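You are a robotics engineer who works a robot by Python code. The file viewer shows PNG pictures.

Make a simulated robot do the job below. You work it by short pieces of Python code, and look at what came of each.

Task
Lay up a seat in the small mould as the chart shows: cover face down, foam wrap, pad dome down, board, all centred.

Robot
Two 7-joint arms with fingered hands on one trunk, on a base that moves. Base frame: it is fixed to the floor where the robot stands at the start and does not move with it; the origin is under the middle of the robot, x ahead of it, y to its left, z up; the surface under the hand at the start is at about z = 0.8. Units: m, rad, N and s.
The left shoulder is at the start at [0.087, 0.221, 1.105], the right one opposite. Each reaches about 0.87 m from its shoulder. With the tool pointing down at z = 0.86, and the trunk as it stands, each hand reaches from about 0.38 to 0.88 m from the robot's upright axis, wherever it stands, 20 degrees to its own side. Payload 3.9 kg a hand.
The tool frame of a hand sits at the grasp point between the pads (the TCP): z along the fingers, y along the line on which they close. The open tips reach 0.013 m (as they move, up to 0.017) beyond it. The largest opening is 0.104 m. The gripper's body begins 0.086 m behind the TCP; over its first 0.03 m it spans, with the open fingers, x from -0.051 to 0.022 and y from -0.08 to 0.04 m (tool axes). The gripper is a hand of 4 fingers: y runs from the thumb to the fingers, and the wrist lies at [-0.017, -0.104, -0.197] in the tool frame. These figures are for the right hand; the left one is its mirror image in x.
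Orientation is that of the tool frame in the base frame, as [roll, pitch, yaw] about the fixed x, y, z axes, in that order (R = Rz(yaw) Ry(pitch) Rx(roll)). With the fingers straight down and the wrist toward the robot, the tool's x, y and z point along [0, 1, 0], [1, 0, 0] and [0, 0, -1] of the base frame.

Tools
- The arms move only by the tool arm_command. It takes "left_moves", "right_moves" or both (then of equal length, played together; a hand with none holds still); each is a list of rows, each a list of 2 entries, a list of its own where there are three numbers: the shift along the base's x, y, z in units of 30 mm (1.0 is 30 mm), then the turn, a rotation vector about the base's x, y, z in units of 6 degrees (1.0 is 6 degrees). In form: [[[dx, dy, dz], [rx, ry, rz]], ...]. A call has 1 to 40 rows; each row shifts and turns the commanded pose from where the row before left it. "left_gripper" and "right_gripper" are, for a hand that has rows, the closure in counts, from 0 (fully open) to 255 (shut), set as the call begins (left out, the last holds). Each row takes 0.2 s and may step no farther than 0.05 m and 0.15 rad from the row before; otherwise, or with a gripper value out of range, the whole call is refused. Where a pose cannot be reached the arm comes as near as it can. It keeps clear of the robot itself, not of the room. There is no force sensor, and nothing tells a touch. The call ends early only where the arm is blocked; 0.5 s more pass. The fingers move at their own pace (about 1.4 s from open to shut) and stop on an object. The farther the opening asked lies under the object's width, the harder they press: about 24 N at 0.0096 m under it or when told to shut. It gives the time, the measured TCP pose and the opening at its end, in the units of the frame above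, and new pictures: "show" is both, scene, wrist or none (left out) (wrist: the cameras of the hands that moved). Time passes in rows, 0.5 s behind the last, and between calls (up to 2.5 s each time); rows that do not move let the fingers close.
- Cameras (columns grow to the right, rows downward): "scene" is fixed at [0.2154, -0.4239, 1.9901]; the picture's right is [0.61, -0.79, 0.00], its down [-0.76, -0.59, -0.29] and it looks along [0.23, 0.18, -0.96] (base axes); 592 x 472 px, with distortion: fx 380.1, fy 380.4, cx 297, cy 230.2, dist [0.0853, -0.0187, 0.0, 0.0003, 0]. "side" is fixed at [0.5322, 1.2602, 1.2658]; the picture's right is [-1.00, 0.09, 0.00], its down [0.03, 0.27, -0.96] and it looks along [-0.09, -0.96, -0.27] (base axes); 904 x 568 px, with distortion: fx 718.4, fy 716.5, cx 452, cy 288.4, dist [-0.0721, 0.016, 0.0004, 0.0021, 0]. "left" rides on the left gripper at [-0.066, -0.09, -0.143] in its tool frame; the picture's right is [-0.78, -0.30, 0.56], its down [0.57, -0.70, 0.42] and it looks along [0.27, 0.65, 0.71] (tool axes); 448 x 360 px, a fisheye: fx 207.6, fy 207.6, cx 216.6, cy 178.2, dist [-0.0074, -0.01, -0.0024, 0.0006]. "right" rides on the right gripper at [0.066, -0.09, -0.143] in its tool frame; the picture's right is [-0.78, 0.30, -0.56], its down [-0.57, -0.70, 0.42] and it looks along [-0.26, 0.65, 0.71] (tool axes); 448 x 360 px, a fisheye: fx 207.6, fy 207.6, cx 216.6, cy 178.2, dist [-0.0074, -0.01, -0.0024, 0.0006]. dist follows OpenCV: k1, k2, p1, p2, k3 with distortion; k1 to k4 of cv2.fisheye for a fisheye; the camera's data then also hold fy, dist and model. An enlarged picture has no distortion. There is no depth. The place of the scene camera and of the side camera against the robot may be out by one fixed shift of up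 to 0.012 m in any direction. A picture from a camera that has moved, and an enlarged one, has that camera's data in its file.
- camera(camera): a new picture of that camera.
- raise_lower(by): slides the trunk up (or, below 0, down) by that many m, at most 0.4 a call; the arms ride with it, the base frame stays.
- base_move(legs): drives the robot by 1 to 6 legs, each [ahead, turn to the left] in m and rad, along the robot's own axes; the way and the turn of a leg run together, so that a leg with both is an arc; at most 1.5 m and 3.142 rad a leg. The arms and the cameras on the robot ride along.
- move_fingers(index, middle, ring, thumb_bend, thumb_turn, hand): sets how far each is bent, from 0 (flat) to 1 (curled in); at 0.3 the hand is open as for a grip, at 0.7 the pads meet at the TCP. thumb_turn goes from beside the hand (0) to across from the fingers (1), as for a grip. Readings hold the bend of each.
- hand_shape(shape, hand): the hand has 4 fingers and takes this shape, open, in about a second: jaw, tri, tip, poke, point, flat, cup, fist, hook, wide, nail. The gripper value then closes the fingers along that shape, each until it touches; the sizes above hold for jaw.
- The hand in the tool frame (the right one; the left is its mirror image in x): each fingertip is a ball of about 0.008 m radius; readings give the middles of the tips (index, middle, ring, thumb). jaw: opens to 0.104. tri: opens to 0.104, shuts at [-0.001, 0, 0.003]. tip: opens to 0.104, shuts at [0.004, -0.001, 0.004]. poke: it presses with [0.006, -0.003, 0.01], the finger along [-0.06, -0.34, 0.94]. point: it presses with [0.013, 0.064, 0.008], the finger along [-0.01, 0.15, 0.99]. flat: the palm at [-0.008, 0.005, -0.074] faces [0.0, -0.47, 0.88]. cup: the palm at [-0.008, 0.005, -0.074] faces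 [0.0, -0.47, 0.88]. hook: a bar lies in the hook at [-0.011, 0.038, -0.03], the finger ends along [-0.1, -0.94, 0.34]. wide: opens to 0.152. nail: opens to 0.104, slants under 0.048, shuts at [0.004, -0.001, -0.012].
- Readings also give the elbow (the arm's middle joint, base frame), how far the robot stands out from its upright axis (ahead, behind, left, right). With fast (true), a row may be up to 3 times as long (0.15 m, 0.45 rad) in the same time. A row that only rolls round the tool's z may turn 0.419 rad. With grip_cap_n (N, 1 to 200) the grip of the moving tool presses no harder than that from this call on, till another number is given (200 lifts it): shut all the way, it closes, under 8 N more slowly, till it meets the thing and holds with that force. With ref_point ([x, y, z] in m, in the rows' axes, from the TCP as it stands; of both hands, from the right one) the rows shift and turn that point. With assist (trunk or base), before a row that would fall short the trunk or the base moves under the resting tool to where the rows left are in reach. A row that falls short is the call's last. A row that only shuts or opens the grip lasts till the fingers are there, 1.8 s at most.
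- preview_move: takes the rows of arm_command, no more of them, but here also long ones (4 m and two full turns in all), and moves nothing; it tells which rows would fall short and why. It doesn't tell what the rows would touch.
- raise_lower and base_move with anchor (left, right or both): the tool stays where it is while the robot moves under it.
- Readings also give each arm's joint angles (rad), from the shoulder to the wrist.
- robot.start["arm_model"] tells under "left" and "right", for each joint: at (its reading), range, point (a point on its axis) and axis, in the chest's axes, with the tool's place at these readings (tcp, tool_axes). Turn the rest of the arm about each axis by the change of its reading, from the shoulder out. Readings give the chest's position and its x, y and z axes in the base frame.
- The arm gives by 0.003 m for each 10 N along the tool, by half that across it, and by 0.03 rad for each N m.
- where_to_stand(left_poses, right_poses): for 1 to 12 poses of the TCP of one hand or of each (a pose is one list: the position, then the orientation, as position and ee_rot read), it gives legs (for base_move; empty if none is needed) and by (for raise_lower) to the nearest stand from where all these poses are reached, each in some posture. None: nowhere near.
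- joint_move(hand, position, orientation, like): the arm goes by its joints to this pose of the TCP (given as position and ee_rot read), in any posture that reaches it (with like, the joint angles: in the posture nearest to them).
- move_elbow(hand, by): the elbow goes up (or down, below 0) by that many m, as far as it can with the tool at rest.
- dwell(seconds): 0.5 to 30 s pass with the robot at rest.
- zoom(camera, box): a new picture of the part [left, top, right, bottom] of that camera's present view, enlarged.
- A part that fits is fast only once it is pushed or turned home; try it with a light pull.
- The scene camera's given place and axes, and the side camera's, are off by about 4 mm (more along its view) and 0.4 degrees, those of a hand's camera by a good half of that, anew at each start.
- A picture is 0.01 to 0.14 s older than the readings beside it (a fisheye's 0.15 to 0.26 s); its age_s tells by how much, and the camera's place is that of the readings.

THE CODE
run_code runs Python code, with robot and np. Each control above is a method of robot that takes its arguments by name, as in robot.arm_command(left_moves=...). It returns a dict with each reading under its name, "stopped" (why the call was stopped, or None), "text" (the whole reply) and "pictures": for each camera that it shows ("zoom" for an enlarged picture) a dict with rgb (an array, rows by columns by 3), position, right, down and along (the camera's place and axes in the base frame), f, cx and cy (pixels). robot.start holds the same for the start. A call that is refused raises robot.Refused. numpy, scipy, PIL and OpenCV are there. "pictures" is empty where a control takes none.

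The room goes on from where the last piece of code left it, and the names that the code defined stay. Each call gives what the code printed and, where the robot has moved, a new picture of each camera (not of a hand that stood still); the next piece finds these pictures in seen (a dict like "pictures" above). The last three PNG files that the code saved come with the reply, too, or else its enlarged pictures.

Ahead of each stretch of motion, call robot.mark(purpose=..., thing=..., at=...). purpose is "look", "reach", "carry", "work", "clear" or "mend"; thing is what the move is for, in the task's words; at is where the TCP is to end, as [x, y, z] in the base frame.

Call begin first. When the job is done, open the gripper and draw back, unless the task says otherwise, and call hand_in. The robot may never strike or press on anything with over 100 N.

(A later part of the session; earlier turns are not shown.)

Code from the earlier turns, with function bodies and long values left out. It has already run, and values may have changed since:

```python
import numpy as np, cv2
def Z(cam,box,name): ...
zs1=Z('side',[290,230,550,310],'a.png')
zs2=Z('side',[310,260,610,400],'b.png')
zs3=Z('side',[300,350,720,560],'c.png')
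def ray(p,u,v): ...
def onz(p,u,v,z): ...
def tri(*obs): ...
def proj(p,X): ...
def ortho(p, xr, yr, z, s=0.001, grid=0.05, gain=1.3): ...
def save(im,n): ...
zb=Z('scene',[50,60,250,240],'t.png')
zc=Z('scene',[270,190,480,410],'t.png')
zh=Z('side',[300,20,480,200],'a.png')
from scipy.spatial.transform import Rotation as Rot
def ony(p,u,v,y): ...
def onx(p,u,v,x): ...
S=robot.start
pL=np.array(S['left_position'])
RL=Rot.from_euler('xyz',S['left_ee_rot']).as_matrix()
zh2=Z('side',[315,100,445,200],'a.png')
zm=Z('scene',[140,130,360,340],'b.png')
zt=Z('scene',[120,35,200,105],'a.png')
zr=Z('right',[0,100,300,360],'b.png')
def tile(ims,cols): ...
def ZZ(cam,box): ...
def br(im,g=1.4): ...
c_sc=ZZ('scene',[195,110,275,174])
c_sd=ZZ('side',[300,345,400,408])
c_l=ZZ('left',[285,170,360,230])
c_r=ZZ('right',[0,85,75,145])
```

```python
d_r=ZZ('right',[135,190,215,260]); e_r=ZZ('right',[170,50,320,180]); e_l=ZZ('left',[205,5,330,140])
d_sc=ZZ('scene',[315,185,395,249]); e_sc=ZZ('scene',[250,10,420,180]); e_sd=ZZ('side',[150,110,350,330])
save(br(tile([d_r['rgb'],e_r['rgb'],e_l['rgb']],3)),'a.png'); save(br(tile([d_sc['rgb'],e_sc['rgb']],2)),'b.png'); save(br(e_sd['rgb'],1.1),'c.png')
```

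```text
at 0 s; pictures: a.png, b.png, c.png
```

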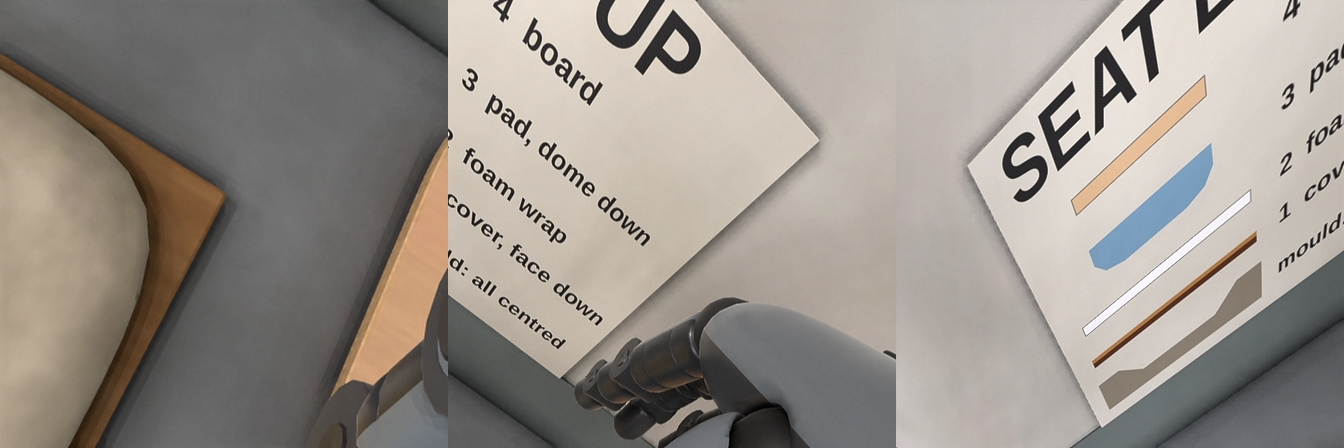

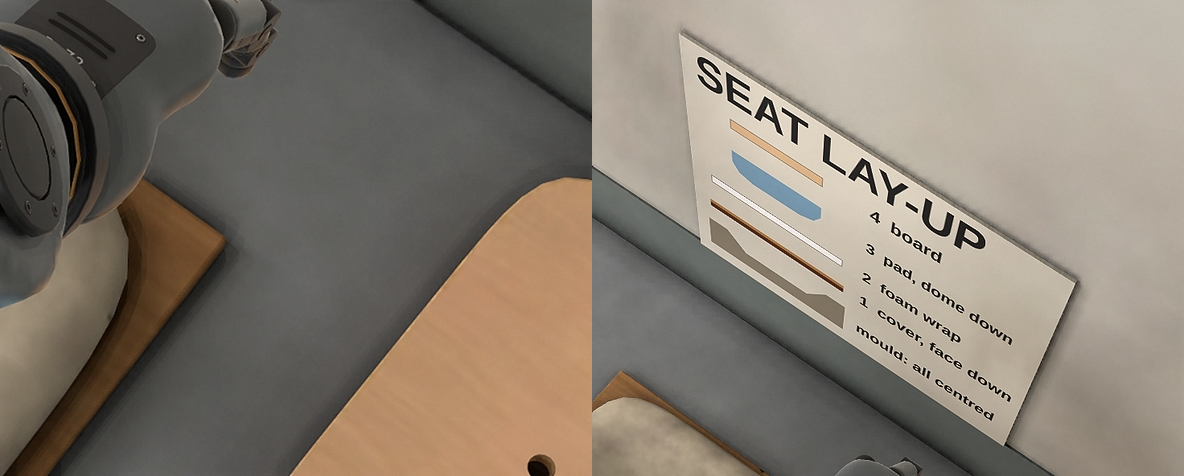

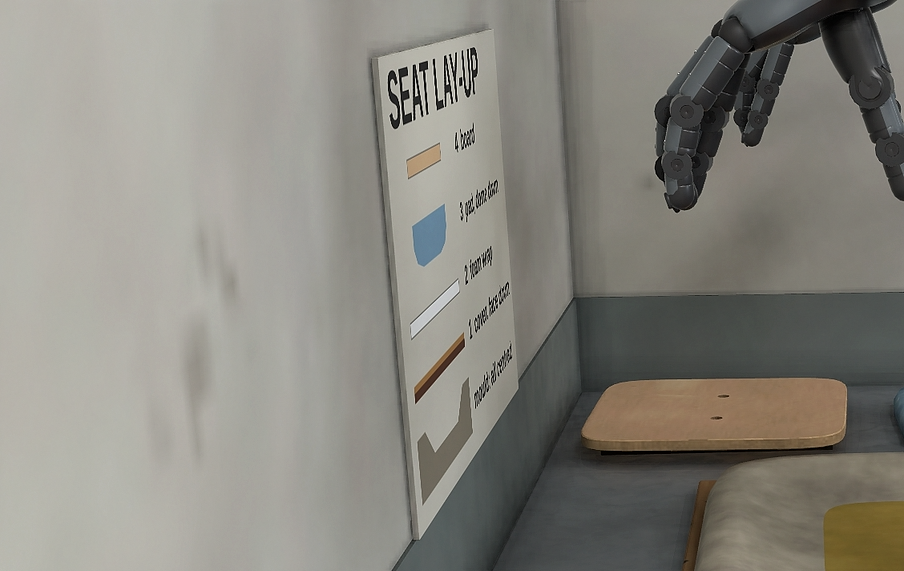

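```python
from scipy.optimize import least_squares
pR=np.array(S['right_position']); RR=Rot.from_euler('xyz',S['right_ee_rot']).as_matrix()
OBS={ 'A':[('scene',c_sc,226,269),('side',c_sd,493,306.5),('left',c_l,194,288),('right',c_r,153,400)],
'B':[('scene',c_sc,234,177.5),('side',c_sd,264.5,381),('left',c_l,95,256),('right',c_r,163,377)],
'C':[('scene',c_sc,346,248),('side',c_sd,278,212),('left',c_l,210,181),('right',c_r,209,403.5)],
'D':[('scene',d_sc,225,237),('side',zs1,191,373),('right',d_r,223,192)],
'TL':[('scene',e_sc,88,35),('side',e_sd,378,58),('left',e_l,72,165)],
'BL':[('scene',e_sc,109,243),('side',e_sd,418,539),('left',e_l,206,427),('right',c_r,296,332)],
'TR':[('scene',e_sc,483,283),('side',e_sd,492,29),('right',e_r,371,140)],
'BR':[('scene',e_sc,412,445),('side',e_sd,518,388),('right',e_r,113,379)],
'h1':[('scene',zc,327,127),('side',zs1,214,287.5)],'h2':[('scene',zc,379,166.5),('side',zs1,224,258)],
'E':[('scene',zm,75,250),('side',zs2,839,375)],
'F':[('scene',zb,266,453),('side',zs3,638,117)],
}
tl=[pL+RL@np.array(t) for t in S['left_fingertips']]; tr=[pR+RR@np.array(t) for t in S['right_fingertips']]
KNOWN=[('scene',zt,199,389,tl[3]),('side',zh,566,508,tl[3]),('scene',zt,441,195,tl[0]),('side',zh,292,521,tl[2]),('side',zh2,372,350,tr[0])]
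cams=['scene','side','left','right']
def corr_with(p,dp,dr):
    q=dict(p); R=Rot.from_rotvec(dr).as_matrix()
    q['position']=np.array(p['position'])+dp
    for k in('right','down','along'): q[k]=R@np.array(p[k])
    return q
def unpack(x):
    C={}
    for i,c in enumerate(cams): C[c]=(x[3+6*i:6+6*i]+(x[:3] if i<2 else 0),x[6+6*i:9+6*i])
    return C
def perr(p,u,v,X):
    o,d=ray(p,u,v); w=X-o; return (w-d*(w@d))
def res(x,show=False):
    C=unpack(x); r=list(x[:3]/0.007)
    for i,c in enumerate(cams):
        r+=list(x[3+6*i:6+6*i]/(0.003 if i<2 else 0.0018))+list(x[6+6*i:9+6*i]/np.radians(0.3 if i<2 else 0.2))
    P={}
    for n,ob in OBS.items():
        oo=[(corr_with(p,*C[c]),u,v) for c,p,u,v in ob]; X,e=tri(*oo); P[n]=X
        if show: print(n,X,np.array(e)*1000)
        for o in oo: r+=list(perr(*o,X)/0.0006)
    for c,p,u,v,X in KNOWN:
        e=perr(corr_with(p,*C[c]),u,v,X); r+=list(e/0.001)
        if show: print(c,e*1000)
    # level things
    r+=[(P['C'][2]-P['D'][2])/0.0007,(P['C'][2]-P['E'][2])/0.0007,(P['h1'][2]-P['h2'][2])/0.0007,(P['TL'][2]-P['TR'][2])/0.0007,(P['TL'][0]-P['BL'][0])/0.001]
    return np.array(r)
sol=least_squares(res,np.zeros(27),x_scale=0.003); res(sol.x,True); CAL=unpack(sol.x); print(CAL,sol.cost)
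def cc(p,c): return corr_with(p,*CAL[c])
```

```text
A [0.6    0.1754 0.8069] [0.6968 0.2127 0.253  0.4341]
B [0.6387 0.2042 0.806 ] [0.5114 0.2776 0.2344 0.7016]
C [0.6399 0.1372 0.811 ] [0.7991 1.1597 0.306  1.8993]
D [ 0.6412 -0.3007  0.8113] [1.211  0.4011 1.313 ]
TL [0.7923 0.1265 1.2002] [0.231  0.2243 0.1499]
BL [0.7926 0.127  0.9005] [0.9379 0.0633 0.2863 1.1632]
TR [ 0.7929 -0.2929  1.2005] [0.0766 0.29   0.2307]
BR [ 0.7924 -0.2941  0.9006] [0.8347 0.7863 0.7258]
h1 [ 0.6331 -0.4687  0.826 ] [0.3003 0.3003]
h2 [ 0.6299 -0.5588  0.8259] [0.2007 0.2007]
E [0.2033 0.1368 0.8113] [0.2757 0.2757]
F [0.2015 0.1913 0.8022] [0.4808 0.4808]
scene [0.8265 0.435  0.6084]
side [-0.3093  0.0052  0.0915]
scene [-1.3946 -0.175  -0.7681]
side [ 1.2216  0.0994 -0.1227]
side [ 0.0764 -0.0475  0.5146]
{'scene': (array([ 0.0077,  0.0013, -0.0044]), array([ 0.0009, -0.0037, -0.0033])), 'side': (array([ 0.0075,  0.0008, -0.0046]), array([-0.004 ,  0.0012,  0.0016])), 'left': (array([0.0005, 0.0011, 0.002 ]), array([ 0.0034, -0.0034,  0.    ])), 'right': (array([ 0.0004, -0.0001, -0.0007]), array([ 0.0024,  0.0007, -0.0002]))} 29.311696690423847
at 0 s; pictures: none, as the robot has not moved
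```

```python
SC=lambda p:cc(p,'scene'); SD=lambda p:cc(p,'side')
print('cover far left',onz(SD(zs3),60,429,0.8075),'near left',onz(SD(zs3),831,407,0.803))
print('wrap far left',onz(SC(zt),196,300,0.806),onz(SD(zs3),36,440,0.806))
print('mould near right',onz(SC(zm),317,447,0.812))
print('specks',tri((SC(zm),213,285),(SD(zs2),640,250)),tri((SC(zm),305,367),(SD(zs2),608,164)))
zf=ZZ('scene',[40,40,500,430])
g1=ZZ('scene',[50,60,250,240]); g2=ZZ('scene',[270,190,480,410])
save(ortho(SC(g1),(0.13,0.7),(0.1,0.66),0.807,0.0007),'a.png')
save(ortho(SC(g2),(0.13,0.82),(-0.78,-0.27),0.826,0.0008),'b.png')
save(ortho(SC(zm),(0.13,0.7),(-0.35,0.2),0.83,0.0007),'c.png')
```

```text
cover far left [0.6138 0.5761 0.8075] near left [0.2124 0.5853 0.803 ]
wrap far left [0.6269 0.5736 0.806 ] [0.6254 0.5823 0.806 ]
mould near right [ 0.2027 -0.3014  0.812 ]
specks (array([ 0.2828, -0.0543,  0.8264]), [np.float64(5.442543603149965e-05), np.float64(5.442543603147469e-05)]) (array([ 0.2737, -0.2267,  0.8357]), [np.float64(0.0008013534910320387), np.float64(0.0008013534910319489)])
at 0 s; pictures: a.png, b.png, c.png
```

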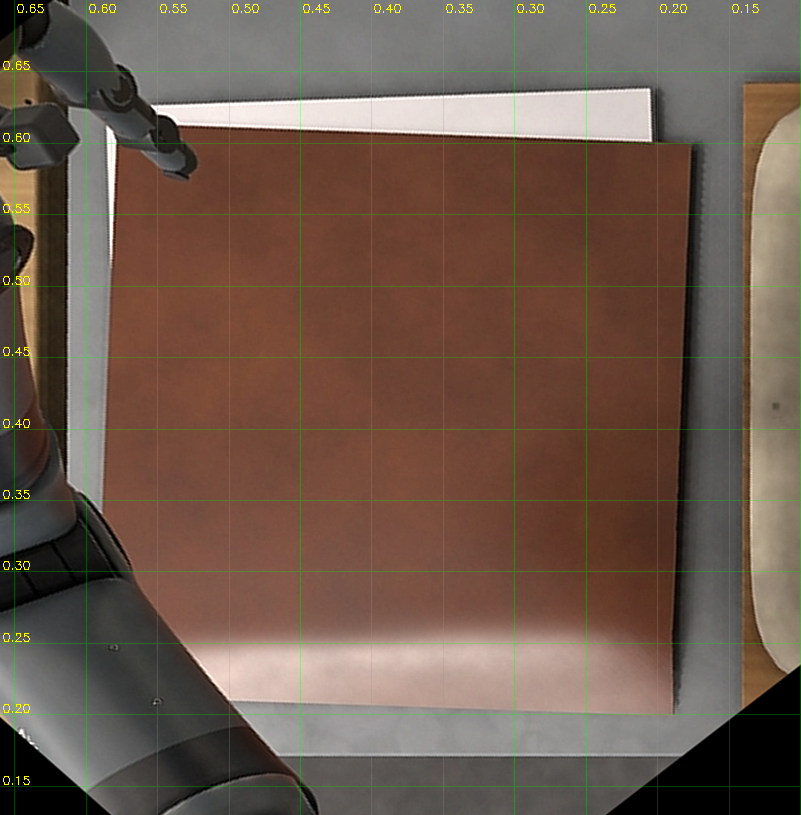

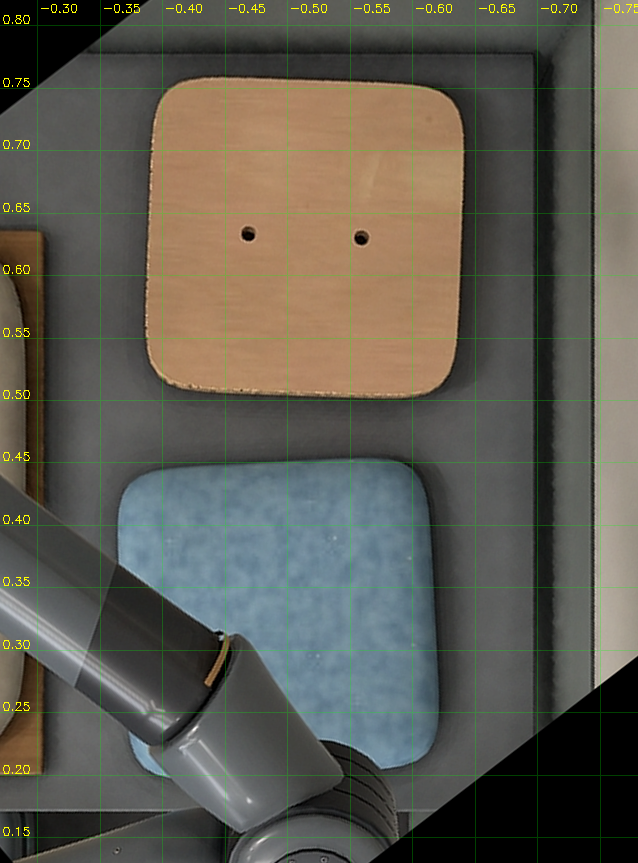

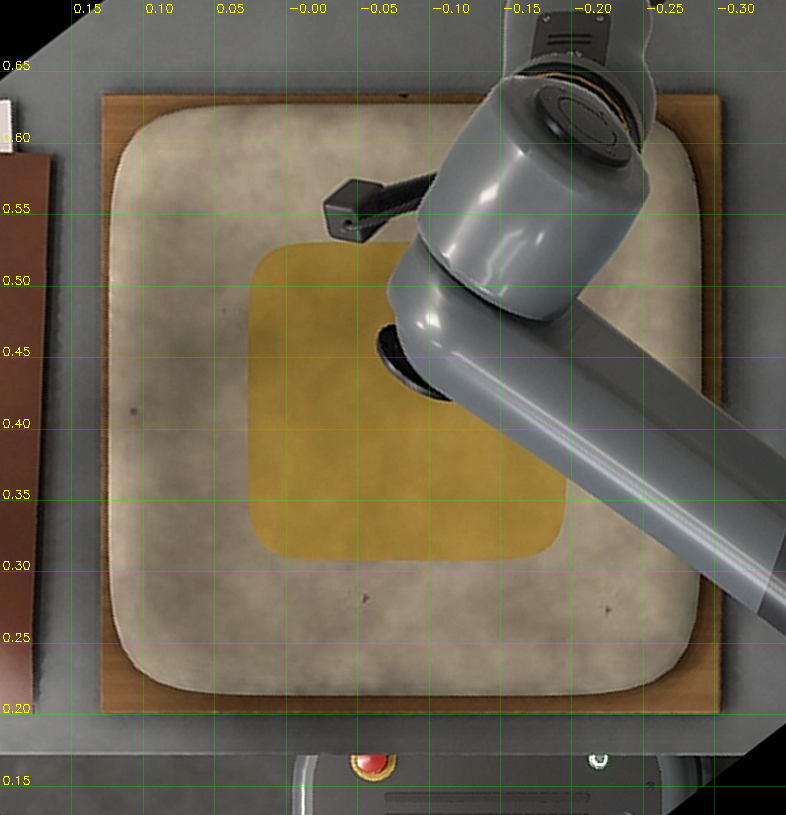

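```python
AM=S['arm_model']
def rodr(a,t):
    K=np.array([[0,-a[2],a[1]],[a[2],0,-a[0]],[-a[1],a[0],0]]); return np.eye(3)+np.sin(t)*K+(1-np.cos(t))*K@K
ARM={}
for h in('left','right'):
    m=AM[h]; ax=np.array(m['axis']); ax/=np.linalg.norm(ax,axis=1)[:,None]
    Rt=Rot.from_matrix(np.array(m['tool_axes']).T).as_matrix()
    ARM[h]=dict(q0=np.array(m['at']),lim=np.array(m['range']),pt=np.array(m['point']),ax=ax,tcp=np.array(m['tcp']),Rt=Rt)
def fk(h,q):
    A=ARM[h]; R=np.eye(3); t=np.zeros(3); pts=[];axs=[]
    for i in range(7):
        p=R@A['pt'][i]+t; a=R@A['ax'][i]; pts.append(p); axs.append(a)
        Ri=rodr(a,q[i]-A['q0'][i]); R=Ri@R; t=Ri@(t-p)+p
    return R@A['tcp']+t,R@A['Rt'],np.array(pts),np.array(axs)
def segbox(a,b,lo,hi):
    P=a+np.linspace(0,1,8)[:,None]*(b-a); return np.linalg.norm(np.maximum(np.maximum(lo-P,P-hi),0),axis=1).min()
def selfclear(pts,tcp):
    ch=(np.array([-0.12,-0.13,-0.17]),np.array([0.11,0.13,0.13])); col=(np.array([-0.24,-0.09,-1.1]),np.array([-0.08,0.09,0.3]))
    d=[]
    for bx in(ch,col):
        d+=[segbox(pts[3],pts[5],*bx)-0.05,segbox(pts[5],tcp,*bx)-0.055]
    return min(d)
def ik(h,p,R,q,it=60,mid=0.02):
    A=ARM[h]; lo,hi=A['lim'].T; q=q.copy(); qm=(lo+hi)/2
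    for k in range(it):
        t,Rc,pts,axs=fk(h,q)
        e=np.r_[p-t,0.3*Rot.from_matrix(R@Rc.T).as_rotvec()]
        J=np.vstack([np.cross(axs,t-pts).T,0.3*axs.T])
        u=(q-qm)/((hi-lo)/2); g=-mid*8*u**5
        free=np.ones(7,bool)
        for _ in range(3):
            Jf=J*free; Ji=Jf.T@np.linalg.inv(Jf@Jf.T+2e-4*np.eye(6))
            dq=Ji@e+((np.eye(7)-Ji@Jf)@(g*free) if k<it-8 else 0)
            bad=((q+dq>hi)|(q+dq<lo))&free&((q>hi-1e-3)|(q<lo+1e-3))
            if not bad.any(): break
            free&=~bad
        n=np.abs(dq).max()
        if n>0.3: dq*=0.3/n
        q=np.clip(q+dq,lo,hi)
    t,Rc,pts,axs=fk(h,q)
    return q,np.linalg.norm(p-t),np.linalg.norm(Rot.from_matrix(R@Rc.T).as_rotvec()),pts
def Rz(d): return Rot.from_euler('z',d,degrees=True).as_matrix()
def Ry(d): return Rot.from_euler('y',d,degrees=True).as_matrix()
def Rx(d): return Rot.from_euler('x',d,degrees=True).as_matrix()
R0=np.array([[0,0,1],[1,0,0],[0,1,0.]])  # columns: tool x=+Y, y=+Z, z=+X
def HO(pitch,yaw=0): return Ry(pitch)@Rz(yaw)@R0
def tochest(p,R,base):
    bx,by,th,dz=base; Rb=Rz(th); return Rb.T@(np.array(p)-np.array([bx,by,1.0973+dz])),Rb.T@R
def fromchest(p,base):
    bx,by,th,dz=base; return (Rz(th)@np.array(p).T).T+np.array([bx,by,1.0973+dz])
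def chain(h,poses,q=None,n=6,show=True):
    q=ARM[h]['q0'].copy() if q is None else q; p0,Rr0,_,_=fk(h,q); out=[]
    for name,p,R,base in poses:
        p1,R1=tochest(p,R,base); rv=Rot.from_matrix(R1@Rr0.T).as_rotvec(); worst=0
        for s in np.linspace(0,1,n+1)[1:]:
            q,ep,er,pts=ik(h,p0+s*(p1-p0),Rot.from_rotvec(s*rv).as_matrix()@Rr0,q,it=25); worst=max(worst,ep+0.1*er)
        p0,Rr0=p1,R1; lo,hi=ARM[h]['lim'].T
        mg=np.minimum(q-lo,hi-q).min(); out.append((ep+0.1*er,worst,mg,selfclear(pts,p1)))
        if show: print(h[0],name,'err %.3f worst %.3f margin %.2f self %.3f'%out[-1],np.round(q,2),'elb',np.round(fromchest(pts[3],base),2),'wr',np.round(fromchest(pts[5],base),2))
    return out,q
print(np.linalg.norm(ARM['left']['pt'][3]-ARM['left']['pt'][1]),np.linalg.norm(ARM['left']['pt'][5]-ARM['left']['pt'][3]))
for b1,b2 in [((-0.25,0,0,0.1),(-0.0,0,0,0.1)),((-0.1,0,0,0.1),(-0.1,0,0,0.1))]:
  print(b1,b2)
  for h,s,yw in(('left',1,-10),('right',-1,30)):
    chain(h,[('press',(0.22,0.383+s*.11,0.8),HO(45,yw),b1),('grip',(0.155,0.383+s*.11,0.8),HO(45,yw),b1),('lift',(0.35,0.383+s*.11,1.25),HO(75,yw),b1),
      ('carry',(0.3,-0.082+s*.11,1.25),HO(75,yw),b2),('mid',(0.45,-0.082+s*.11,1.08),HO(100,yw),b2),('lay',(0.6,-0.082+s*.11,0.88),HO(120,yw),b2)])
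print('pallet',onz(SD(S['pictures']['side']),872,492,0),onz(SD(S['pictures']['side']),903,522,0))
```

```text
0.2907187300467584 0.35228687173949585
(-0.25, 0, 0, 0.1) (-0.0, 0, 0, 0.1)
l press err 0.000 worst 0.000 margin 0.72 self 0.314 [-0.43  1.27 -0.41  1.68  1.14  0.63  0.1 ] elb [-0.24  0.49  1.11] wr [0.01 0.54 0.86]
l grip err 0.000 worst 0.000 margin 0.71 self 0.331 [-0.4   1.56 -0.74  1.8   1.41  0.96 -0.  ] elb [-0.21  0.51  1.18] wr [-0.05  0.54  0.86]
l lift err 0.000 worst 0.000 margin 0.14 self 0.251 [-0.21  2.42 -0.28  1.33  0.16  0.72  2.33] elb [-0.13  0.42  1.4 ] wr [0.2  0.54 1.41]
l carry err 0.128 worst 0.128 margin 0.00 self 0.108 [ 0.78  2.57 -0.31  2.51 -0.11  0.41  3.  ] elb [-0.02  0.4   1.41] wr [0.26 0.2  1.39]
l mid err 0.087 worst 0.116 margin 0.00 self 0.165 [-0.27  2.57  0.15  2.34 -0.08  0.11  3.  ] elb [0.14 0.38 1.43] wr [0.37 0.2  1.24]
l lay err 0.186 worst 0.186 margin 0.00 self 0.250 [-1.15  2.57  0.64  1.81 -0.27  0.28  3.  ] elb [0.24 0.4  1.33] wr [0.47 0.25 1.12]
r press err 0.000 worst 0.000 margin 0.30 self 0.076 [ 0.48 -0.1  -1.39  0.97 -1.32 -0.94  2.39] elb [-0.05 -0.16  0.94] wr [0.03 0.16 0.84]
r grip err 0.000 worst 0.000 margin 0.32 self 0.069 [ 0.3  -0.08 -1.4   1.1  -1.43 -0.99  2.3 ] elb [-0.09 -0.17  0.93] wr [-0.03  0.16  0.84]
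r lift err 0.000 worst 0.000 margin 0.49 self 0.209 [ 1.56  0.09 -0.85  1.36  0.55 -1.36  1.53] elb [ 0.12 -0.13  1.21] wr [0.21 0.16 1.38]
r carry err 0.066 worst 0.066 margin 0.00 self 0.137 [-1.15  1.37  2.09  2.51  2.37 -1.1   0.83] elb [-0.06 -0.48  1.26] wr [ 0.2  -0.34  1.44]
r mid err 0.000 worst 0.063 margin 0.08 self 0.243 [-0.58  1.84  0.71  2.43  1.73 -0.79  1.12] elb [ 0.08 -0.5   1.28] wr [ 0.38 -0.3   1.26]
r lay err 0.084 worst 0.084 margin 0.00 self 0.251 [-1.15  2.57  0.8   1.79  2.32 -0.45  0.72] elb [ 0.24 -0.4   1.33] wr [ 0.51 -0.32  1.12]
(-0.1, 0, 0, 0.1) (-0.1, 0, 0, 0.1)
l press err 0.000 worst 0.000 margin 0.28 self 0.206 [-0.88  0.69  0.12  1.67  0.03  0.7   0.74] elb [-0.23  0.39  1.05] wr [0.01 0.54 0.86]
l grip err 0.000 worst 0.000 margin 0.37 self 0.102 [-0.78  0.2   0.56  1.54 -0.77  1.05  1.21] elb [-0.23  0.28  0.99] wr [-0.05  0.54  0.86]
l lift err 0.000 worst 0.000 margin 0.00 self 0.330 [-0.61  1.49  1.13  1.58 -1.26  1.26  3.  ] elb [-0.08  0.51  1.21] wr [0.2  0.54 1.41]
l carry err 0.166 worst 0.166 margin 0.00 self 0.190 [-1.15  1.78  1.27  2.27 -0.75  0.34  3.  ] elb [-0.04  0.5   1.29] wr [0.22 0.28 1.31]
l mid err 0.104 worst 0.104 margin 0.00 self 0.209 [-0.62  2.57  0.43  1.99 -0.16  0.23  3.  ] elb [0.09 0.38 1.4 ] wr [0.35 0.21 1.24]
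l lay err 0.247 worst 0.247 margin 0.00 self 0.253 [-1.15  2.57  0.67  1.71 -0.27  0.3   3.  ] elb [0.14 0.4  1.33] wr [0.4  0.26 1.14]
r press err 0.000 worst 0.000 margin 0.33 self 0.073 [ 0.05 -0.08 -1.42  1.19 -1.65 -1.02  2.25] elb [-0.01 -0.17  0.91] wr [0.03 0.16 0.84]
r grip err 0.000 worst 0.000 margin 0.34 self 0.075 [-0.02 -0.06 -1.55  1.21 -1.65 -1.14  2.23] elb [-0.03 -0.17  0.91] wr [-0.03  0.16  0.84]
r lift err 0.000 worst 0.000 margin 0.26 self 0.151 [ 1.48  0.01 -0.86  1.79  0.43 -1.74  1.72] elb [ 0.26 -0.12  1.18] wr [0.21 0.16 1.38]
r carry err 0.022 worst 0.046 margin 0.00 self 0.198 [-1.11  1.59  1.75  2.51  1.91 -0.87  1.02] elb [-0.1  -0.5   1.27] wr [ 0.18 -0.31  1.4 ]
r mid err 0.000 worst 0.010 margin 0.26 self 0.256 [-0.74  2.3   0.77  2.02  2.12 -0.56  0.86] elb [ 0.07 -0.44  1.36] wr [ 0.38 -0.3   1.26]
r lay err 0.158 worst 0.158 margin 0.00 self 0.251 [-1.15  2.57  0.84  1.72  2.26 -0.44  0.78] elb [ 0.14 -0.4   1.33] wr [ 0.43 -0.32  1.14]
pallet [-1.0112 -0.634   0.    ] [-0.9969 -0.4625  0.    ]
at 0 s; pictures: none, as the robot has not moved
```

```python
def rodrB(a,t):
    K=np.zeros(a.shape[:-1]+(3,3)); K[...,0,1]=-a[...,2];K[...,0,2]=a[...,1];K[...,1,0]=a[...,2];K[...,1,2]=-a[...,0];K[...,2,0]=-a[...,1];K[...,2,1]=a[...,0]
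    return np.eye(3)+np.sin(t)[...,None,None]*K+(1-np.cos(t))[...,None,None]*(K@K)
def fkB(h,Q):
    A=ARM[h]; n=len(Q); R=np.tile(np.eye(3),(n,1,1)); t=np.zeros((n,3)); pts=[];axs=[]
    for i in range(7):
        p=R@A['pt'][i]+t; a=R@A['ax'][i]; pts.append(p); axs.append(a)
        Ri=rodrB(a,Q[:,i]-A['q0'][i]); R=Ri@R; t=np.einsum('nij,nj->ni',Ri,t-p)+p
    return R@A['tcp']+t,R@A['Rt'],np.stack(pts,1),np.stack(axs,1)
def ikB(h,p,R,Q,it=40):
    lo,hi=ARM[h]['lim'].T; Q=Q.copy()
    for k in range(it):
        t,Rc,pts,axs=fkB(h,Q)
        e=np.c_[p-t,0.3*Rot.from_matrix(R@Rc.transpose(0,2,1)).as_rotvec()]
        J=np.concatenate([np.cross(axs,t[:,None]-pts),0.3*axs],2).transpose(0,2,1)
        lam=1e-3 if k<it*0.6 else 5e-5
        dq=np.einsum('nji,nj->ni',J,np.linalg.solve(J@J.transpose(0,2,1)+lam*np.eye(6),e[...,None])[...,0])
        free=~(((Q>hi-1e-4)&(dq>0))|((Q<lo+1e-4)&(dq<0))); J=J*free[:,None,:]
        dq=np.einsum('nji,nj->ni',J,np.linalg.solve(J@J.transpose(0,2,1)+lam*np.eye(6),e[...,None])[...,0])
        n=np.abs(dq).max(1,keepdims=True); dq*=np.minimum(1,0.5/np.maximum(n,1e-9))
        Q=np.clip(Q+dq,lo,hi)
    t,Rc,pts,axs=fkB(h,Q)
    err=np.linalg.norm(p-t,axis=1)+0.1*np.linalg.norm(Rot.from_matrix(R@Rc.transpose(0,2,1)).as_rotvec(),axis=1)
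    return Q,err,pts
rng=np.random.default_rng(0)
def best(h,p,R,base,n=150,show=True,name='',k=1):
    lo,hi=ARM[h]['lim'].T; pc,Rc=tochest(p,R,base)
    Q,err,pts=ikB(h,pc,Rc,rng.uniform(lo,hi,(n,7)))
    mg=np.minimum(Q-lo,hi-Q).min(1); ok=err<0.001
    sgn=1 if h=='left' else -1
    res=[]
    for br_,sel in(('j6-',Q[:,5]<0),('j6+',Q[:,5]>=0)):
        idx=np.where(ok&sel)[0]; idx=[i for i in idx if selfclear(pts[i],pc)>0.0]
        if not idx:
            if show: print(h[0],name,br_,'none (%.3f)'%(err[sel].min() if sel.any() else 9))
            res.append(-1); continue
        i=max(idx,key=lambda i:mg[i]); res.append(mg[i])
        if show: print(h[0],name,br_,'mg %.2f'%mg[i],np.round(Q[i],2),'elb',np.round(fromchest(pts[i,3],base),2),'wr',np.round(fromchest(pts[i,5],base),2))
    return res
for b1,b2 in [((-0.25,0,0,0.1),(-0.0,0,0,0.2))]:
  print(b1,b2)
  for h,s,yw in(('left',1,-10),('right',-1,30)):
    for nm,p,R,b in [('grip',(0.155,0.383+s*.11,0.8),HO(45,yw),b1),('lift',(0.35,0.383+s*.11,1.25),HO(75,yw),b1),
      ('carry',(0.3,-0.082+s*.11,1.25),HO(60,yw),b2),('mid',(0.45,-0.082+s*.11,1.08),HO(90,yw),b2),('lay',(0.6,-0.082+s*.11,0.88),HO(120,yw),b2),('lay',(0.6,-0.082+s*.11,0.88),HO(105,yw),b2)]:
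        best(h,p,R,b,name=nm)
```

```text
(-0.25, 0, 0, 0.1) (-0.0, 0, 0, 0.2)
l grip j6- mg 0.60 [-0.44  0.2   0.71  1.8   1.81 -0.89 -1.3 ] elb [-0.29  0.29  0.94] wr [-0.05  0.54  0.86]
l grip j6+ mg 0.70 [-0.31  1.59 -0.86  1.81  1.45  1.   -0.01] elb [-0.2   0.51  1.18] wr [-0.05  0.54  0.86]
l lift j6- mg 0.86 [ 0.56  1.7  -0.09  1.57  1.76 -1.09  0.2 ] elb [-0.12  0.5   1.26] wr [0.2  0.54 1.41]
l lift j6+ mg 0.51 [2.21 0.38 2.05 1.61 1.87 1.46 1.66] elb [0.07 0.21 1.39] wr [0.2  0.54 1.41]
l carry j6- none (0.031)
l carry j6+ none (0.052)
l mid j6- mg 0.19 [ 0.13 -0.12 -0.63  2.28 -0.3  -1.82  0.56] elb [0.13 0.17 1.02] wr [0.35 0.08 1.27]
l mid j6+ mg 0.32 [ 2.35  0.87 -2.22  2.2  -1.98  0.68 -1.09] elb [0.28 0.29 1.53] wr [0.35 0.08 1.27]
l lay j6- mg 0.97 [ 1.25  0.57 -1.58  1.3   1.42 -0.96  1.12] elb [0.36 0.29 1.24] wr [0.6  0.08 1.1 ]
l lay j6+ mg 0.52 [ 1.16  0.51 -1.37  0.87 -1.65  1.04 -2.48] elb [0.36 0.28 1.21] wr [0.6  0.08 1.1 ]
l lay j6- mg 0.98 [ 1.03  0.67 -1.42  1.54  0.85 -0.96  1.36] elb [0.33 0.33 1.19] wr [0.55 0.08 1.09]
l lay j6+ mg 0.86 [ 1.22  0.66 -1.51  1.19 -1.88  0.8  -2.14] elb [0.35 0.32 1.24] wr [0.55 0.08 1.09]
r grip j6- mg 0.34 [ 0.53 -0.06 -1.64  1.12 -1.13 -1.17  2.36] elb [-0.04 -0.17  0.95] wr [-0.03  0.16  0.84]
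r grip j6+ mg 0.38 [ 0.58 -0.02 -1.51  1.47  2.16  1.23 -1.15] elb [-0.02 -0.17  0.95] wr [-0.03  0.16  0.84]
r lift j6- mg 0.81 [ 2.15  0.41 -1.61  1.46  1.17 -0.87  1.98] elb [ 0.08 -0.17  1.38] wr [0.21 0.16 1.38]
r lift j6+ mg 0.77 [ 2.16  0.37 -1.54  1.07 -1.67  0.85 -1.64] elb [ 0.08 -0.16  1.38] wr [0.21 0.16 1.38]
r carry j6- none (0.077)
r carry j6+ none (0.076)
r mid j6- mg 0.15 [-0.32  2.14 -0.22  2.36 -0.1  -0.08  2.57] elb [ 0.11 -0.47  1.44] wr [ 0.35 -0.3   1.24]
r mid j6+ mg 0.36 [-0.77  1.98  0.42  2.15 -1.35  0.26 -2.48] elb [ 0.1  -0.49  1.4 ] wr [ 0.35 -0.3   1.24]
r lay j6- mg 1.12 [ 0.94  0.97 -1.28  1.39  1.68 -0.82  0.74] elb [ 0.29 -0.41  1.22] wr [ 0.59 -0.3   1.07]
r lay j6+ mg 0.16 [ 0.73  0.82 -0.86  0.96 -1.53  1.04 -2.84] elb [ 0.27 -0.39  1.16] wr [ 0.59 -0.3   1.07]
r lay j6- mg 0.95 [ 0.36  0.67 -0.47  1.56  0.97 -1.02  0.64] elb [ 0.2  -0.38  1.09] wr [ 0.54 -0.3   1.06]
r lay j6+ mg 0.39 [ 1.34  1.05 -2.17  1.42  0.05  0.18  2.58] elb [ 0.31 -0.41  1.3 ] wr [ 0.54 -0.3   1.06]
at 0 s; pictures: none, as the robot has not moved
```

```python
s1=SD(zs1); s2=SD(zs2)
# yellow floor: far (+x) and near edges, side view vs scene
for z in (0.815,0.82,0.825,0.83):
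    print(z,'floor far-y edge',onz(s2,420,202,z),'near-y edge',onz(s2,450,308,z),'scene left',onz(SC(zm),228,180,z),'right',onz(SC(zm),330,298,z))
# rim silhouettes
for y in (-0.25,-0.26,-0.27): print('far rim',ony(s2,450,144,y))
for y in (0.08,0.09,0.10): print('near rim',ony(s2,450,310,y))
p1=ZZ('side',[410,235,545,300]); p1=SD(p1)
for y in (-0.56,-0.58,-0.6): print('pad top',ony(p1,420,199,y))
for y in (-0.39,-0.4,-0.42): print('pad near side',ony(p1,800,355,y),ony(p1,800,388,y))
b1=SD(ZZ('side',[290,235,425,300]))
print('board edge',ony(b1,400,365,-0.389),ony(b1,400,389,-0.389),'spacer',onz(b1,108,404,0.8),onz(b1,716,390,0.8))
pr=ZZ('right',[120,300,270,360]); save(br(pr['rgb'],1.2),'a.png')
pr2=ZZ('scene',[280,265,400,400]); save(br(pr2['rgb'],1.4),'b.png')
save(ortho(cc(zr,'right'),(0.13,0.82),(-0.78,-0.2),0.812,0.0008),'c.png')
```

```text
0.815 floor far-y edge [ 0.4128 -0.2121  0.815 ] near-y edge [0.4138 0.0146 0.815 ] scene left [0.4128 0.034  0.815 ] right [ 0.3678 -0.1902  0.815 ]
0.82 floor far-y edge [ 0.4142 -0.1956  0.82  ] near-y edge [0.4152 0.0285 0.82  ] scene left [0.412 0.032 0.82 ] right [ 0.3672 -0.1912  0.82  ]
0.825 floor far-y edge [ 0.4156 -0.179   0.825 ] near-y edge [0.4166 0.0425 0.825 ] scene left [0.4111 0.0301 0.825 ] right [ 0.3665 -0.1922  0.825 ]
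0.83 floor far-y edge [ 0.417  -0.1625  0.83  ] near-y edge [0.418  0.0565 0.83  ] scene left [0.4103 0.0281 0.83  ] right [ 0.3659 -0.1932  0.83  ]
far rim [ 0.3875 -0.25    0.8472]
far rim [ 0.3865 -0.26    0.8444]
far rim [ 0.3855 -0.27    0.8417]
near rim [0.4204 0.08   0.8372]
near rim [0.4214 0.09   0.8408]
near rim [0.4224 0.1    0.8444]
pad top [ 0.321  -0.56    0.8392]
pad top [ 0.3186 -0.58    0.8345]
pad top [ 0.3162 -0.6     0.8299]
pad near side [ 0.2031 -0.39    0.8182] [ 0.2027 -0.39    0.8059]
pad near side [ 0.201  -0.4     0.8155] [ 0.2006 -0.4     0.8031]
pad near side [ 0.1969 -0.42    0.8102] [ 0.1966 -0.42    0.7976]
board edge [ 0.6338 -0.389   0.8248] [ 0.6341 -0.389   0.816 ] spacer [ 0.7421 -0.4367  0.8   ] [ 0.5219 -0.437   0.8   ]
at 0 s; pictures: a.png, b.png, c.png
```

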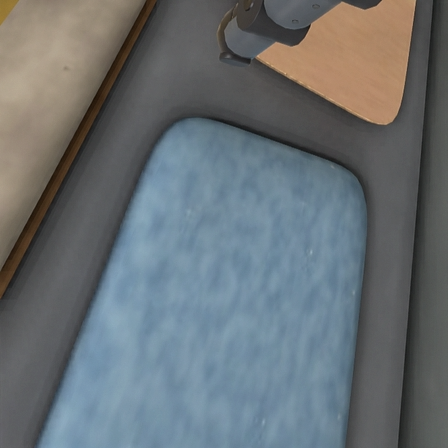

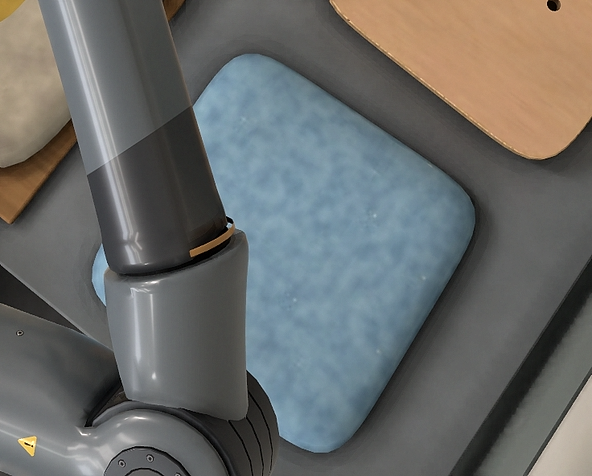

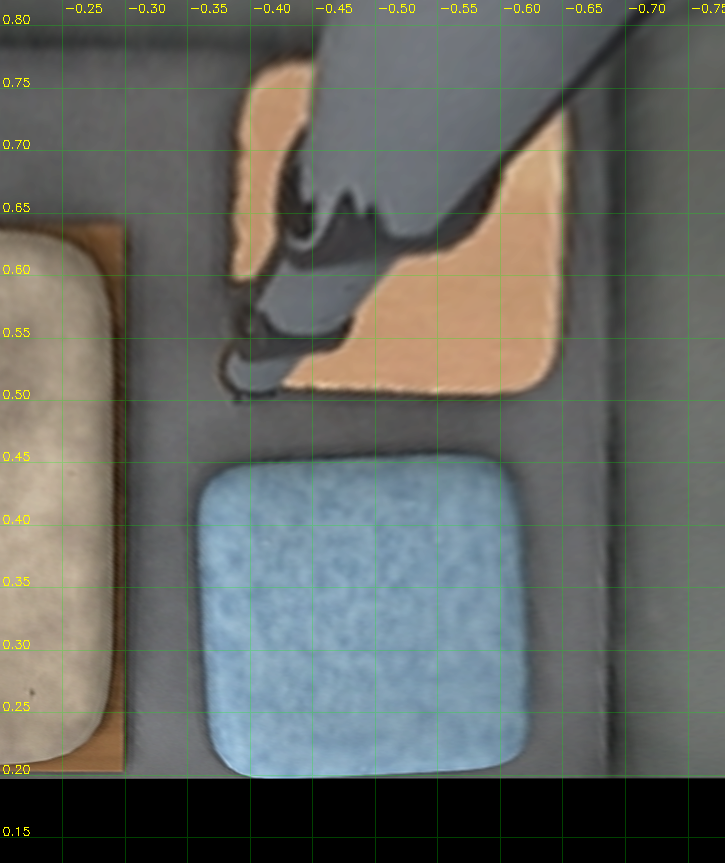

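```python
ST=dict(S)
def pose(h,st=None):
    st=ST if st is None else st
    return np.array(st[h+'_position']),Rot.from_euler('xyz',st[h+'_ee_rot']).as_matrix()
def rows_from(p0,Rr0,ps):
    rows=[]
    for p,R in ps:
        p=np.array(p,float)
        rows.append([list(map(float,(p-p0)/0.03)),list(map(float,Rot.from_matrix(R@Rr0.T).as_rotvec()/np.radians(6)))]); p0,Rr0=p,R
    return rows
def HV(pitch,yaw=0): return Rz(yaw)@Ry(pitch)@R0
def prev(L=None,Rr=None,off=(0,0,0)):
    kw={}
    if L: kw['left_moves']=rows_from(*pose('left'),[(np.array(p)+off,R) for p,R in L])
    if Rr: kw['right_moves']=rows_from(*pose('right'),[(np.array(p)+off,R) for p,R in Rr])
    r=robot.preview_move(**kw); return r
def coverpath(s,yw):
    y1=0.383+s*.11; y2=-0.082+s*.11
    return [((0.25,y1,0.95),HV(65,yw)),((0.205,y1,0.79),HV(65,yw)),((0.125,y1,0.79),HV(65,yw)),((0.15,y1,0.805),HV(35,yw)),((0.25,y1,1.0),HO(55,yw)),((0.42,y1,1.24),HO(75,yw)),((0.25,y2,1.24),HO(75,yw)),((0.45,y2,1.08),HO(95,yw)),((0.58,y2,0.9),HO(110,yw))]
for b,dz in((0.12,0.1),(0.2,0.1)):
    r=prev(coverpath(1,0),coverpath(-1,20),off=(b,0,-dz)); print(b,dz,r['text'])
```

```text
0.12 0.1 left hand would fall short: row 7, 8, 9 (row 7: joint 4 at its end (1 is at the shoulder); short by 0.211 m and 0.0 rad; another posture of the arm reaches the last pose; with assist the robot looks for a place from which the rows are in reach)
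right hand would fall short: row 3, 4, 5, 7, 8 (row 3: the arm would meet the robot's body; short by 0.03 m and 0.0 rad; another posture of the arm reaches the last pose; with assist the robot looks for a place from which the rows are in reach)
left fingertips at the last pose, as now bent (base frame): [[0.753, 0.015, 0.777], [0.754, 0.038, 0.776], [0.755, 0.062, 0.78], [0.642, 0.027, 0.82]]
right fingertips at the last pose, as now bent (base frame): [[0.756, -0.179, 0.781], [0.754, -0.2, 0.772], [0.751, -0.224, 0.768], [0.643, -0.191, 0.819]]
0.2 0.1 left hand would fall short: row 9 (row 9: the arm is stretched; short by 0.047 m and 0.052 rad; no clear posture reaches the last pose from here; it does with the base 0.1 m ahead and 0.0 to the left; it does with the tool turned by [0.0, -0.524, 0.0] rad about the base axes; with assist the robot looks for a place from which the rows are in reach)
right hand would fall short: row 4, 7, 9 (row 4: the arm would meet the robot's body; short by 0.008 m and 0.122 rad; no clear posture reaches the last pose from here; it does with the base 0.1 m ahead and 0.0 to the left; it does with the tool turned by [0.297, -0.349, -0.244] rad about the base axes; with assist the robot looks for a place from which the rows are in reach)
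left fingertips at the last pose, as now bent (base frame): [[0.833, 0.015, 0.777], [0.834, 0.038, 0.776], [0.835, 0.062, 0.78], [0.722, 0.027, 0.82]]
right fingertips at the last pose, as now bent (base frame): [[0.836, -0.179, 0.781], [0.834, -0.2, 0.772], [0.831, -0.224, 0.768], [0.723, -0.191, 0.819]]
at 0 s; pictures: scene, side
```

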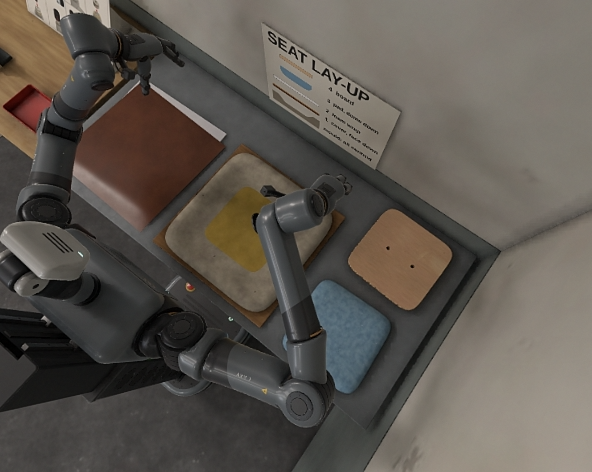

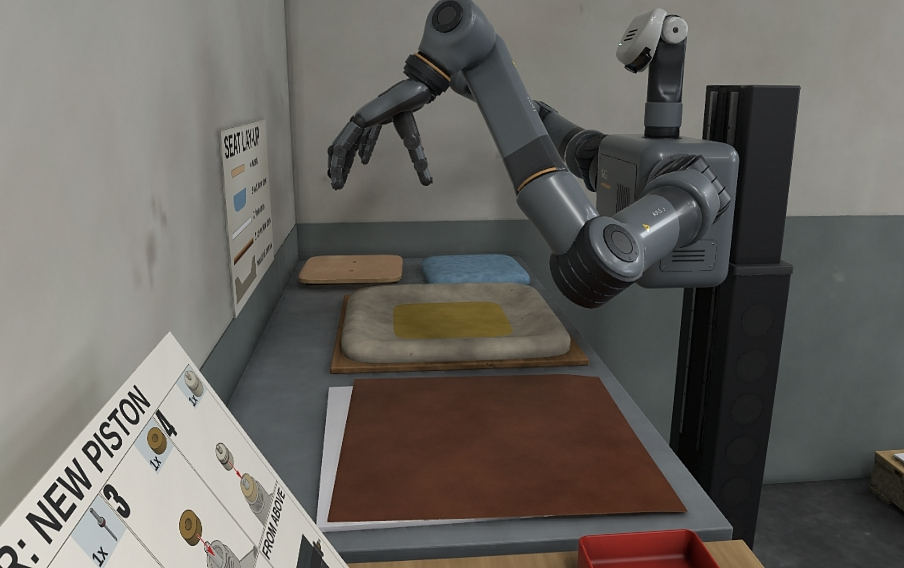

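```python
from scipy.optimize import minimize
def elastica(h,Lg,L=0.38,N=38,th0=None,ang=None):
    ds=L/N
    def E(th):
        z=h-np.cumsum(np.sin(th))*ds
        pen=np.minimum(z,0)
        e=0.5*Lg**3*np.sum(np.diff(th)**2)/ds+np.sum(z)*ds+0.5*4000*np.sum(pen**2)*ds
        gz=ds+4000*pen*ds
        g=-np.cos(th)*ds*np.cumsum(gz[::-1])[::-1]
        d=np.diff(th)*Lg**3/ds; g[:-1]-=d; g[1:]+=d
        if ang is not None: e+=0.5*0.1*(th[0]-ang)**2; g[0]+=0.1*(th[0]-ang)
        return e*1e3,g*1e3
    r=minimize(E,np.zeros(N)+0.1 if th0 is None else th0,jac=True,method='L-BFGS-B',options=dict(maxiter=5000,ftol=1e-14,gtol=1e-9))
    th=r.x; return th,np.sum(np.cos(th))*ds
EL={}
for Lg in (0.035,0.05,0.08,0.12):
    th=None; tab=[]
    for h in (0.01,0.03,0.05,0.08,0.11,0.15,0.2,0.25,0.29,0.32,0.34,0.36,0.37,0.378):
        th,X=elastica(h,Lg,th0=th); tab.append((h,0.38-X,np.degrees(th[0])))
    EL[Lg]=np.array(tab); print(Lg); print(np.round(EL[Lg].T,3))
def coverpath(s,yw,fw):
    y1=0.383+s*.11; y2=-0.082+s*.11
    return [((0.25,y1,0.95),HV(65,yw)),((0.205,y1,0.79),HV(65,yw)),((0.125,y1,0.79),HV(65,yw)),((0.15,y1,0.805),HV(35,yw)),((0.24,y1,1.0),HO(55,yw)),((0.42,y1,1.19),HO(70,yw)),((0.42-fw,y1,1.24),HO(70,yw)),((0.25-fw,y2,1.24),HO(75,yw)),((0.45-fw,y2,1.08),HO(95,yw)),((0.58-fw,y2,0.9),HO(110,yw))]
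for b,dz,yw,fw in((0.3,0.0,15,0.2),(0.3,0.0,0,0.2),(0.27,0.0,20,0.17),(0.3,0.05,10,0.2)):
    r=prev(coverpath(1,0,fw),coverpath(-1,yw,fw),off=(b,0,-dz)); print(b,dz,yw,r['text'].split('left fingertips')[0])
```

```text
0.035
[[ 0.01   0.03   0.05   0.08   0.11   0.15   0.2    0.25   0.29   0.32
   0.34   0.36   0.37   0.378]
 [ 0.001  0.009  0.023  0.051  0.081  0.121  0.171  0.221  0.261  0.291
   0.31   0.329  0.344  0.368]
 [20.308 45.583 64.998 82.221 88.214 89.813 89.992 90.    90.    90.
  90.    90.    90.    90.   ]]
0.05
[[ 0.01   0.03   0.05   0.08   0.11   0.15   0.2    0.25   0.29   0.32
   0.34   0.36   0.37   0.378]
 [ 0.001  0.007  0.018  0.04   0.069  0.109  0.159  0.209  0.249  0.278
   0.294  0.318  0.337  0.368]
 [15.571 35.284 51.048 69.581 81.228 87.741 89.675 89.963 89.994 89.999
  89.999 89.999 90.    90.   ]]
0.08
[[ 0.01   0.03   0.05   0.08   0.11   0.15   0.2    0.25   0.29   0.32
   0.34   0.36   0.37   0.378]
 [ 0.001  0.005  0.012  0.028  0.049  0.084  0.133  0.184  0.221  0.247
   0.269  0.302  0.328  0.38 ]
 [11.019 24.867 36.292 51.089 63.439 75.849 84.607 88.211 89.214 89.467
  89.599 89.743 89.835 90.   ]]
0.12
[[ 0.01   0.03   0.05   0.08   0.11   0.15   0.2    0.25   0.29   0.32
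   0.34   0.36   0.37   0.378]
 [ 0.001  0.004  0.009  0.02   0.036  0.062  0.103  0.144  0.179  0.213
   0.243  0.286  0.32   0.38 ]
 [ 8.145 18.388 26.896 38.074 47.999 59.599 71.242 78.055 81.146 83.226
  84.736 86.561 87.844 90.   ]]
0.3 0.0 15 right hand would fall short: row 6, 7 (row 6: the arm would meet the robot's body; short by 0.039 m and 0.035 rad; another posture of the arm reaches the last pose; with assist the robot looks for a place from which the rows are in reach)

0.3 0.0 0 right hand would fall short: row 4, 5, 6, 7 (row 4: the arm would meet the robot's body; short by 0.021 m and 0.401 rad; another posture of the arm reaches the last pose; with assist the robot looks for a place from which the rows are in reach)

0.27 0.0 20 right hand would fall short: row 8 (row 8: joint 4, 6 at its end (1 is at the shoulder); short by 0.087 m and 0.0 rad; another posture of the arm reaches the last pose; with assist the robot looks for a place from which the rows are in reach)

0.3 0.05 10 left hand would fall short: row 8, 9, 10 (row 8: the arm would meet the robot's body; short by 0.005 m and 0.0 rad; another posture of the arm reaches the last pose; with assist the robot looks for a place from which the rows are in reach)
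right hand would fall short: row 6, 7, 8, 9 (row 6: the arm would meet the robot's body; short by 0.041 m and 0.035 rad; another posture of the arm reaches the last pose; with assist the robot looks for a place from which the rows are in reach)
at 0 s; pictures: scene, side
```

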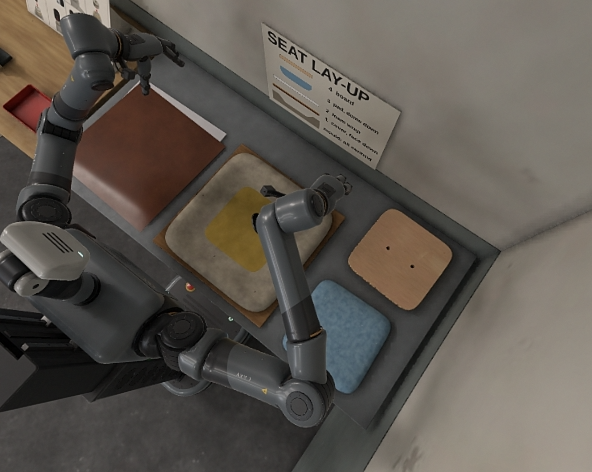

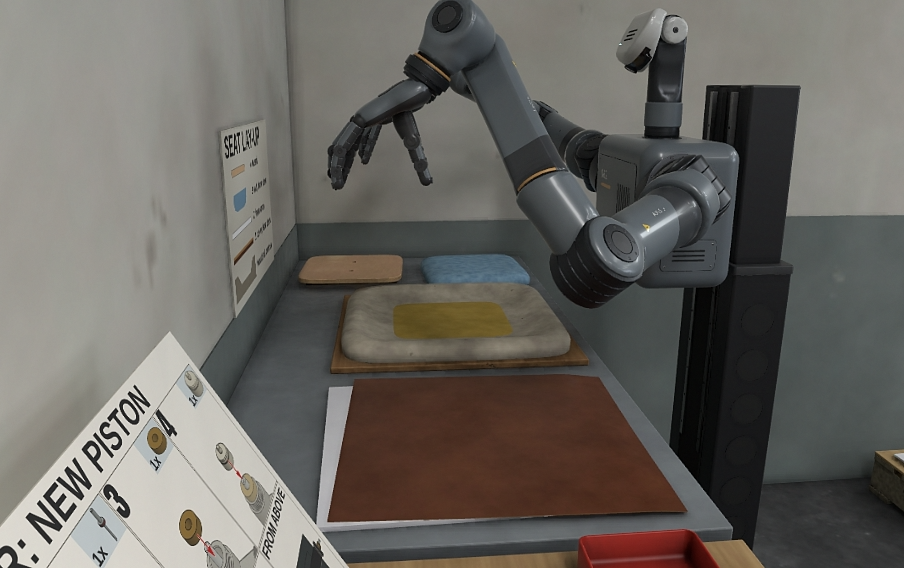

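```python
def arc(b,d,t):
    x,y,th,dz=b; th_=np.radians(th); t_=np.radians(t)
    if abs(t_)<1e-6: return (x+d*np.cos(th_),y+d*np.sin(th_),th,dz)
    r=d/t_; return (x+r*(np.sin(th_+t_)-np.sin(th_)),y-r*(np.cos(th_+t_)-np.cos(th_)),th+t,dz)
def curbase():
    x,y,th=ST['robot x, y, heading']; ax=np.array(ST['chest axes']); c=ST['chest position']
    return (c[0],c[1],np.degrees(np.arctan2(ax[0][1],ax[0][0])),c[2]-1.0973)
def emu(ps):
    cb=curbase(); out=[]
    for p,R,b in ps:
        pc,Rc=tochest(p,R,b); out.append((fromchest(pc,cb),Rz(cb[2])@Rc))
    return out
def short(r):
    t=r['text'].split('left fingertips')[0].split('right fingertips')[0]
    import re
    return ' | '.join(re.sub(r'; (another|no clear|with assist).*','',l) for l in t.strip().split('\n'))
def coverpath(s,yw,G,Lb):
    y1=0.383+s*.105; y2=-0.082+s*.105
    return [((0.25,y1,0.95),HV(65,yw),G),((0.205,y1,0.79),HV(65,yw),G),((0.125,y1,0.79),HV(65,yw),G),((0.15,y1,0.805),HV(35,yw),G),((0.2,y1,0.9),HO(50,yw),G),((0.33,y1,1.03),HO(60,yw),G),((0.48,y1,1.18),HO(70,yw),G),((0.44,y1-0.1,1.24),HO(70,yw),G),
    ((0.25,y2,1.24),HO(70,yw),G),((0.25,y2,1.21),HO(75,yw),G),((0.36,y2,1.13),HO(85,yw),G),((0.36,y2,1.13),HO(85,yw),Lb),((0.48,y2,1.0),HO(100,yw),Lb),((0.58,y2,0.9),HO(115,yw),Lb)]
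for d,t,d2,t2,dz,ywl,ywr in((-0.28,20,0.22,-20,0,0,20),(-0.28,20,0.22,-20,0.08,0,20),(-0.25,25,0.2,-25,0.0,0,20),(-0.25,25,0.2,-25,0.08,0,15),(-0.3,15,0.24,-15,0.0,0,20),(-0.3,15,0.24,-15,0.1,0,20),(-0.2,25,0.15,-25,0.05,0,20)):
    G=arc((0,0,0,dz),d,t); Lb=arc(G,d2,t2)
    r=prev(emu(coverpath(1,ywl,G,Lb)),emu(coverpath(-1,ywr,G,Lb))); print(np.round(G,2),np.round(Lb,2),ywl,ywr,short(r))
```

```text
[-0.27 -0.05 20.    0.  ] [-0.06 -0.01  0.    0.  ] 0 20 left hand would fall short: row 7, 8 (row 7: the arm is stretched; short by 0.052 m and 0.035 rad | right hand would fall short: row 14 (row 14: joint 1, 2 at its end (1 is at the shoulder); short by 0.06 m and 0.105 rad
[-0.27 -0.05 20.    0.08] [-0.06 -0.01  0.    0.08] 0 20 left hand would fall short: row 7, 8, 12 (row 7: the arm is stretched; short by 0.034 m and 0.017 rad | right hand would fall short: row 9, 10, 12, 13, 14 (row 9: joint 4 at its end (1 is at the shoulder); short by 0.018 m and 0.0 rad
[-0.24 -0.05 25.    0.  ] [-0.05 -0.01  0.    0.  ] 0 20 left hand would fall short: row 7, 8 (row 7: the arm is stretched; short by 0.044 m and 0.035 rad | right hand would fall short: row 12, 14 (row 12: joint 4 at its end (1 is at the shoulder); short by 0.013 m and 0.017 rad
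[-0.24 -0.05 25.    0.08] [-0.05 -0.01  0.    0.08] 0 15 left hand would fall short: row 7, 12 (row 7: the arm is stretched; short by 0.024 m and 0.017 rad | right hand would fall short: row 9, 10, 11, 12, 13, 14 (row 9: joint 4 at its end (1 is at the shoulder); short by 0.099 m and 0.0 rad
[-0.3  -0.04 15.    0.  ] [-0.06 -0.01  0.    0.  ] 0 20 left hand would fall short: row 7, 8 (row 7: the arm is stretched; short by 0.05 m and 0.035 rad | right hand would fall short: row 7, 14 (row 7: the arm is stretched; short by 0.024 m and 0.017 rad
[-0.3  -0.04 15.    0.1 ] [-0.06 -0.01  0.    0.1 ] 0 20 left hand would fall short: row 7, 12 (row 7: the arm is stretched; short by 0.027 m and 0.017 rad | right hand would fall short: row 12, 13, 14 (row 12: joint 4 at its end (1 is at the shoulder); short by 0.07 m and 0.07 rad
[-0.19 -0.04 25.    0.05] [-0.05 -0.01  0.    0.05] 0 20 left hand would fall short: row 12 (row 12: joint 4, 6 at its end (1 is at the shoulder); short by 0.013 m and 0.017 rad | right hand would fall short: row 9, 10, 11, 12, 13 (row 9: joint 4, 6 at its end (1 is at the shoulder); short by 0.166 m and 0.0 rad
at 0 s; pictures: scene, side
```

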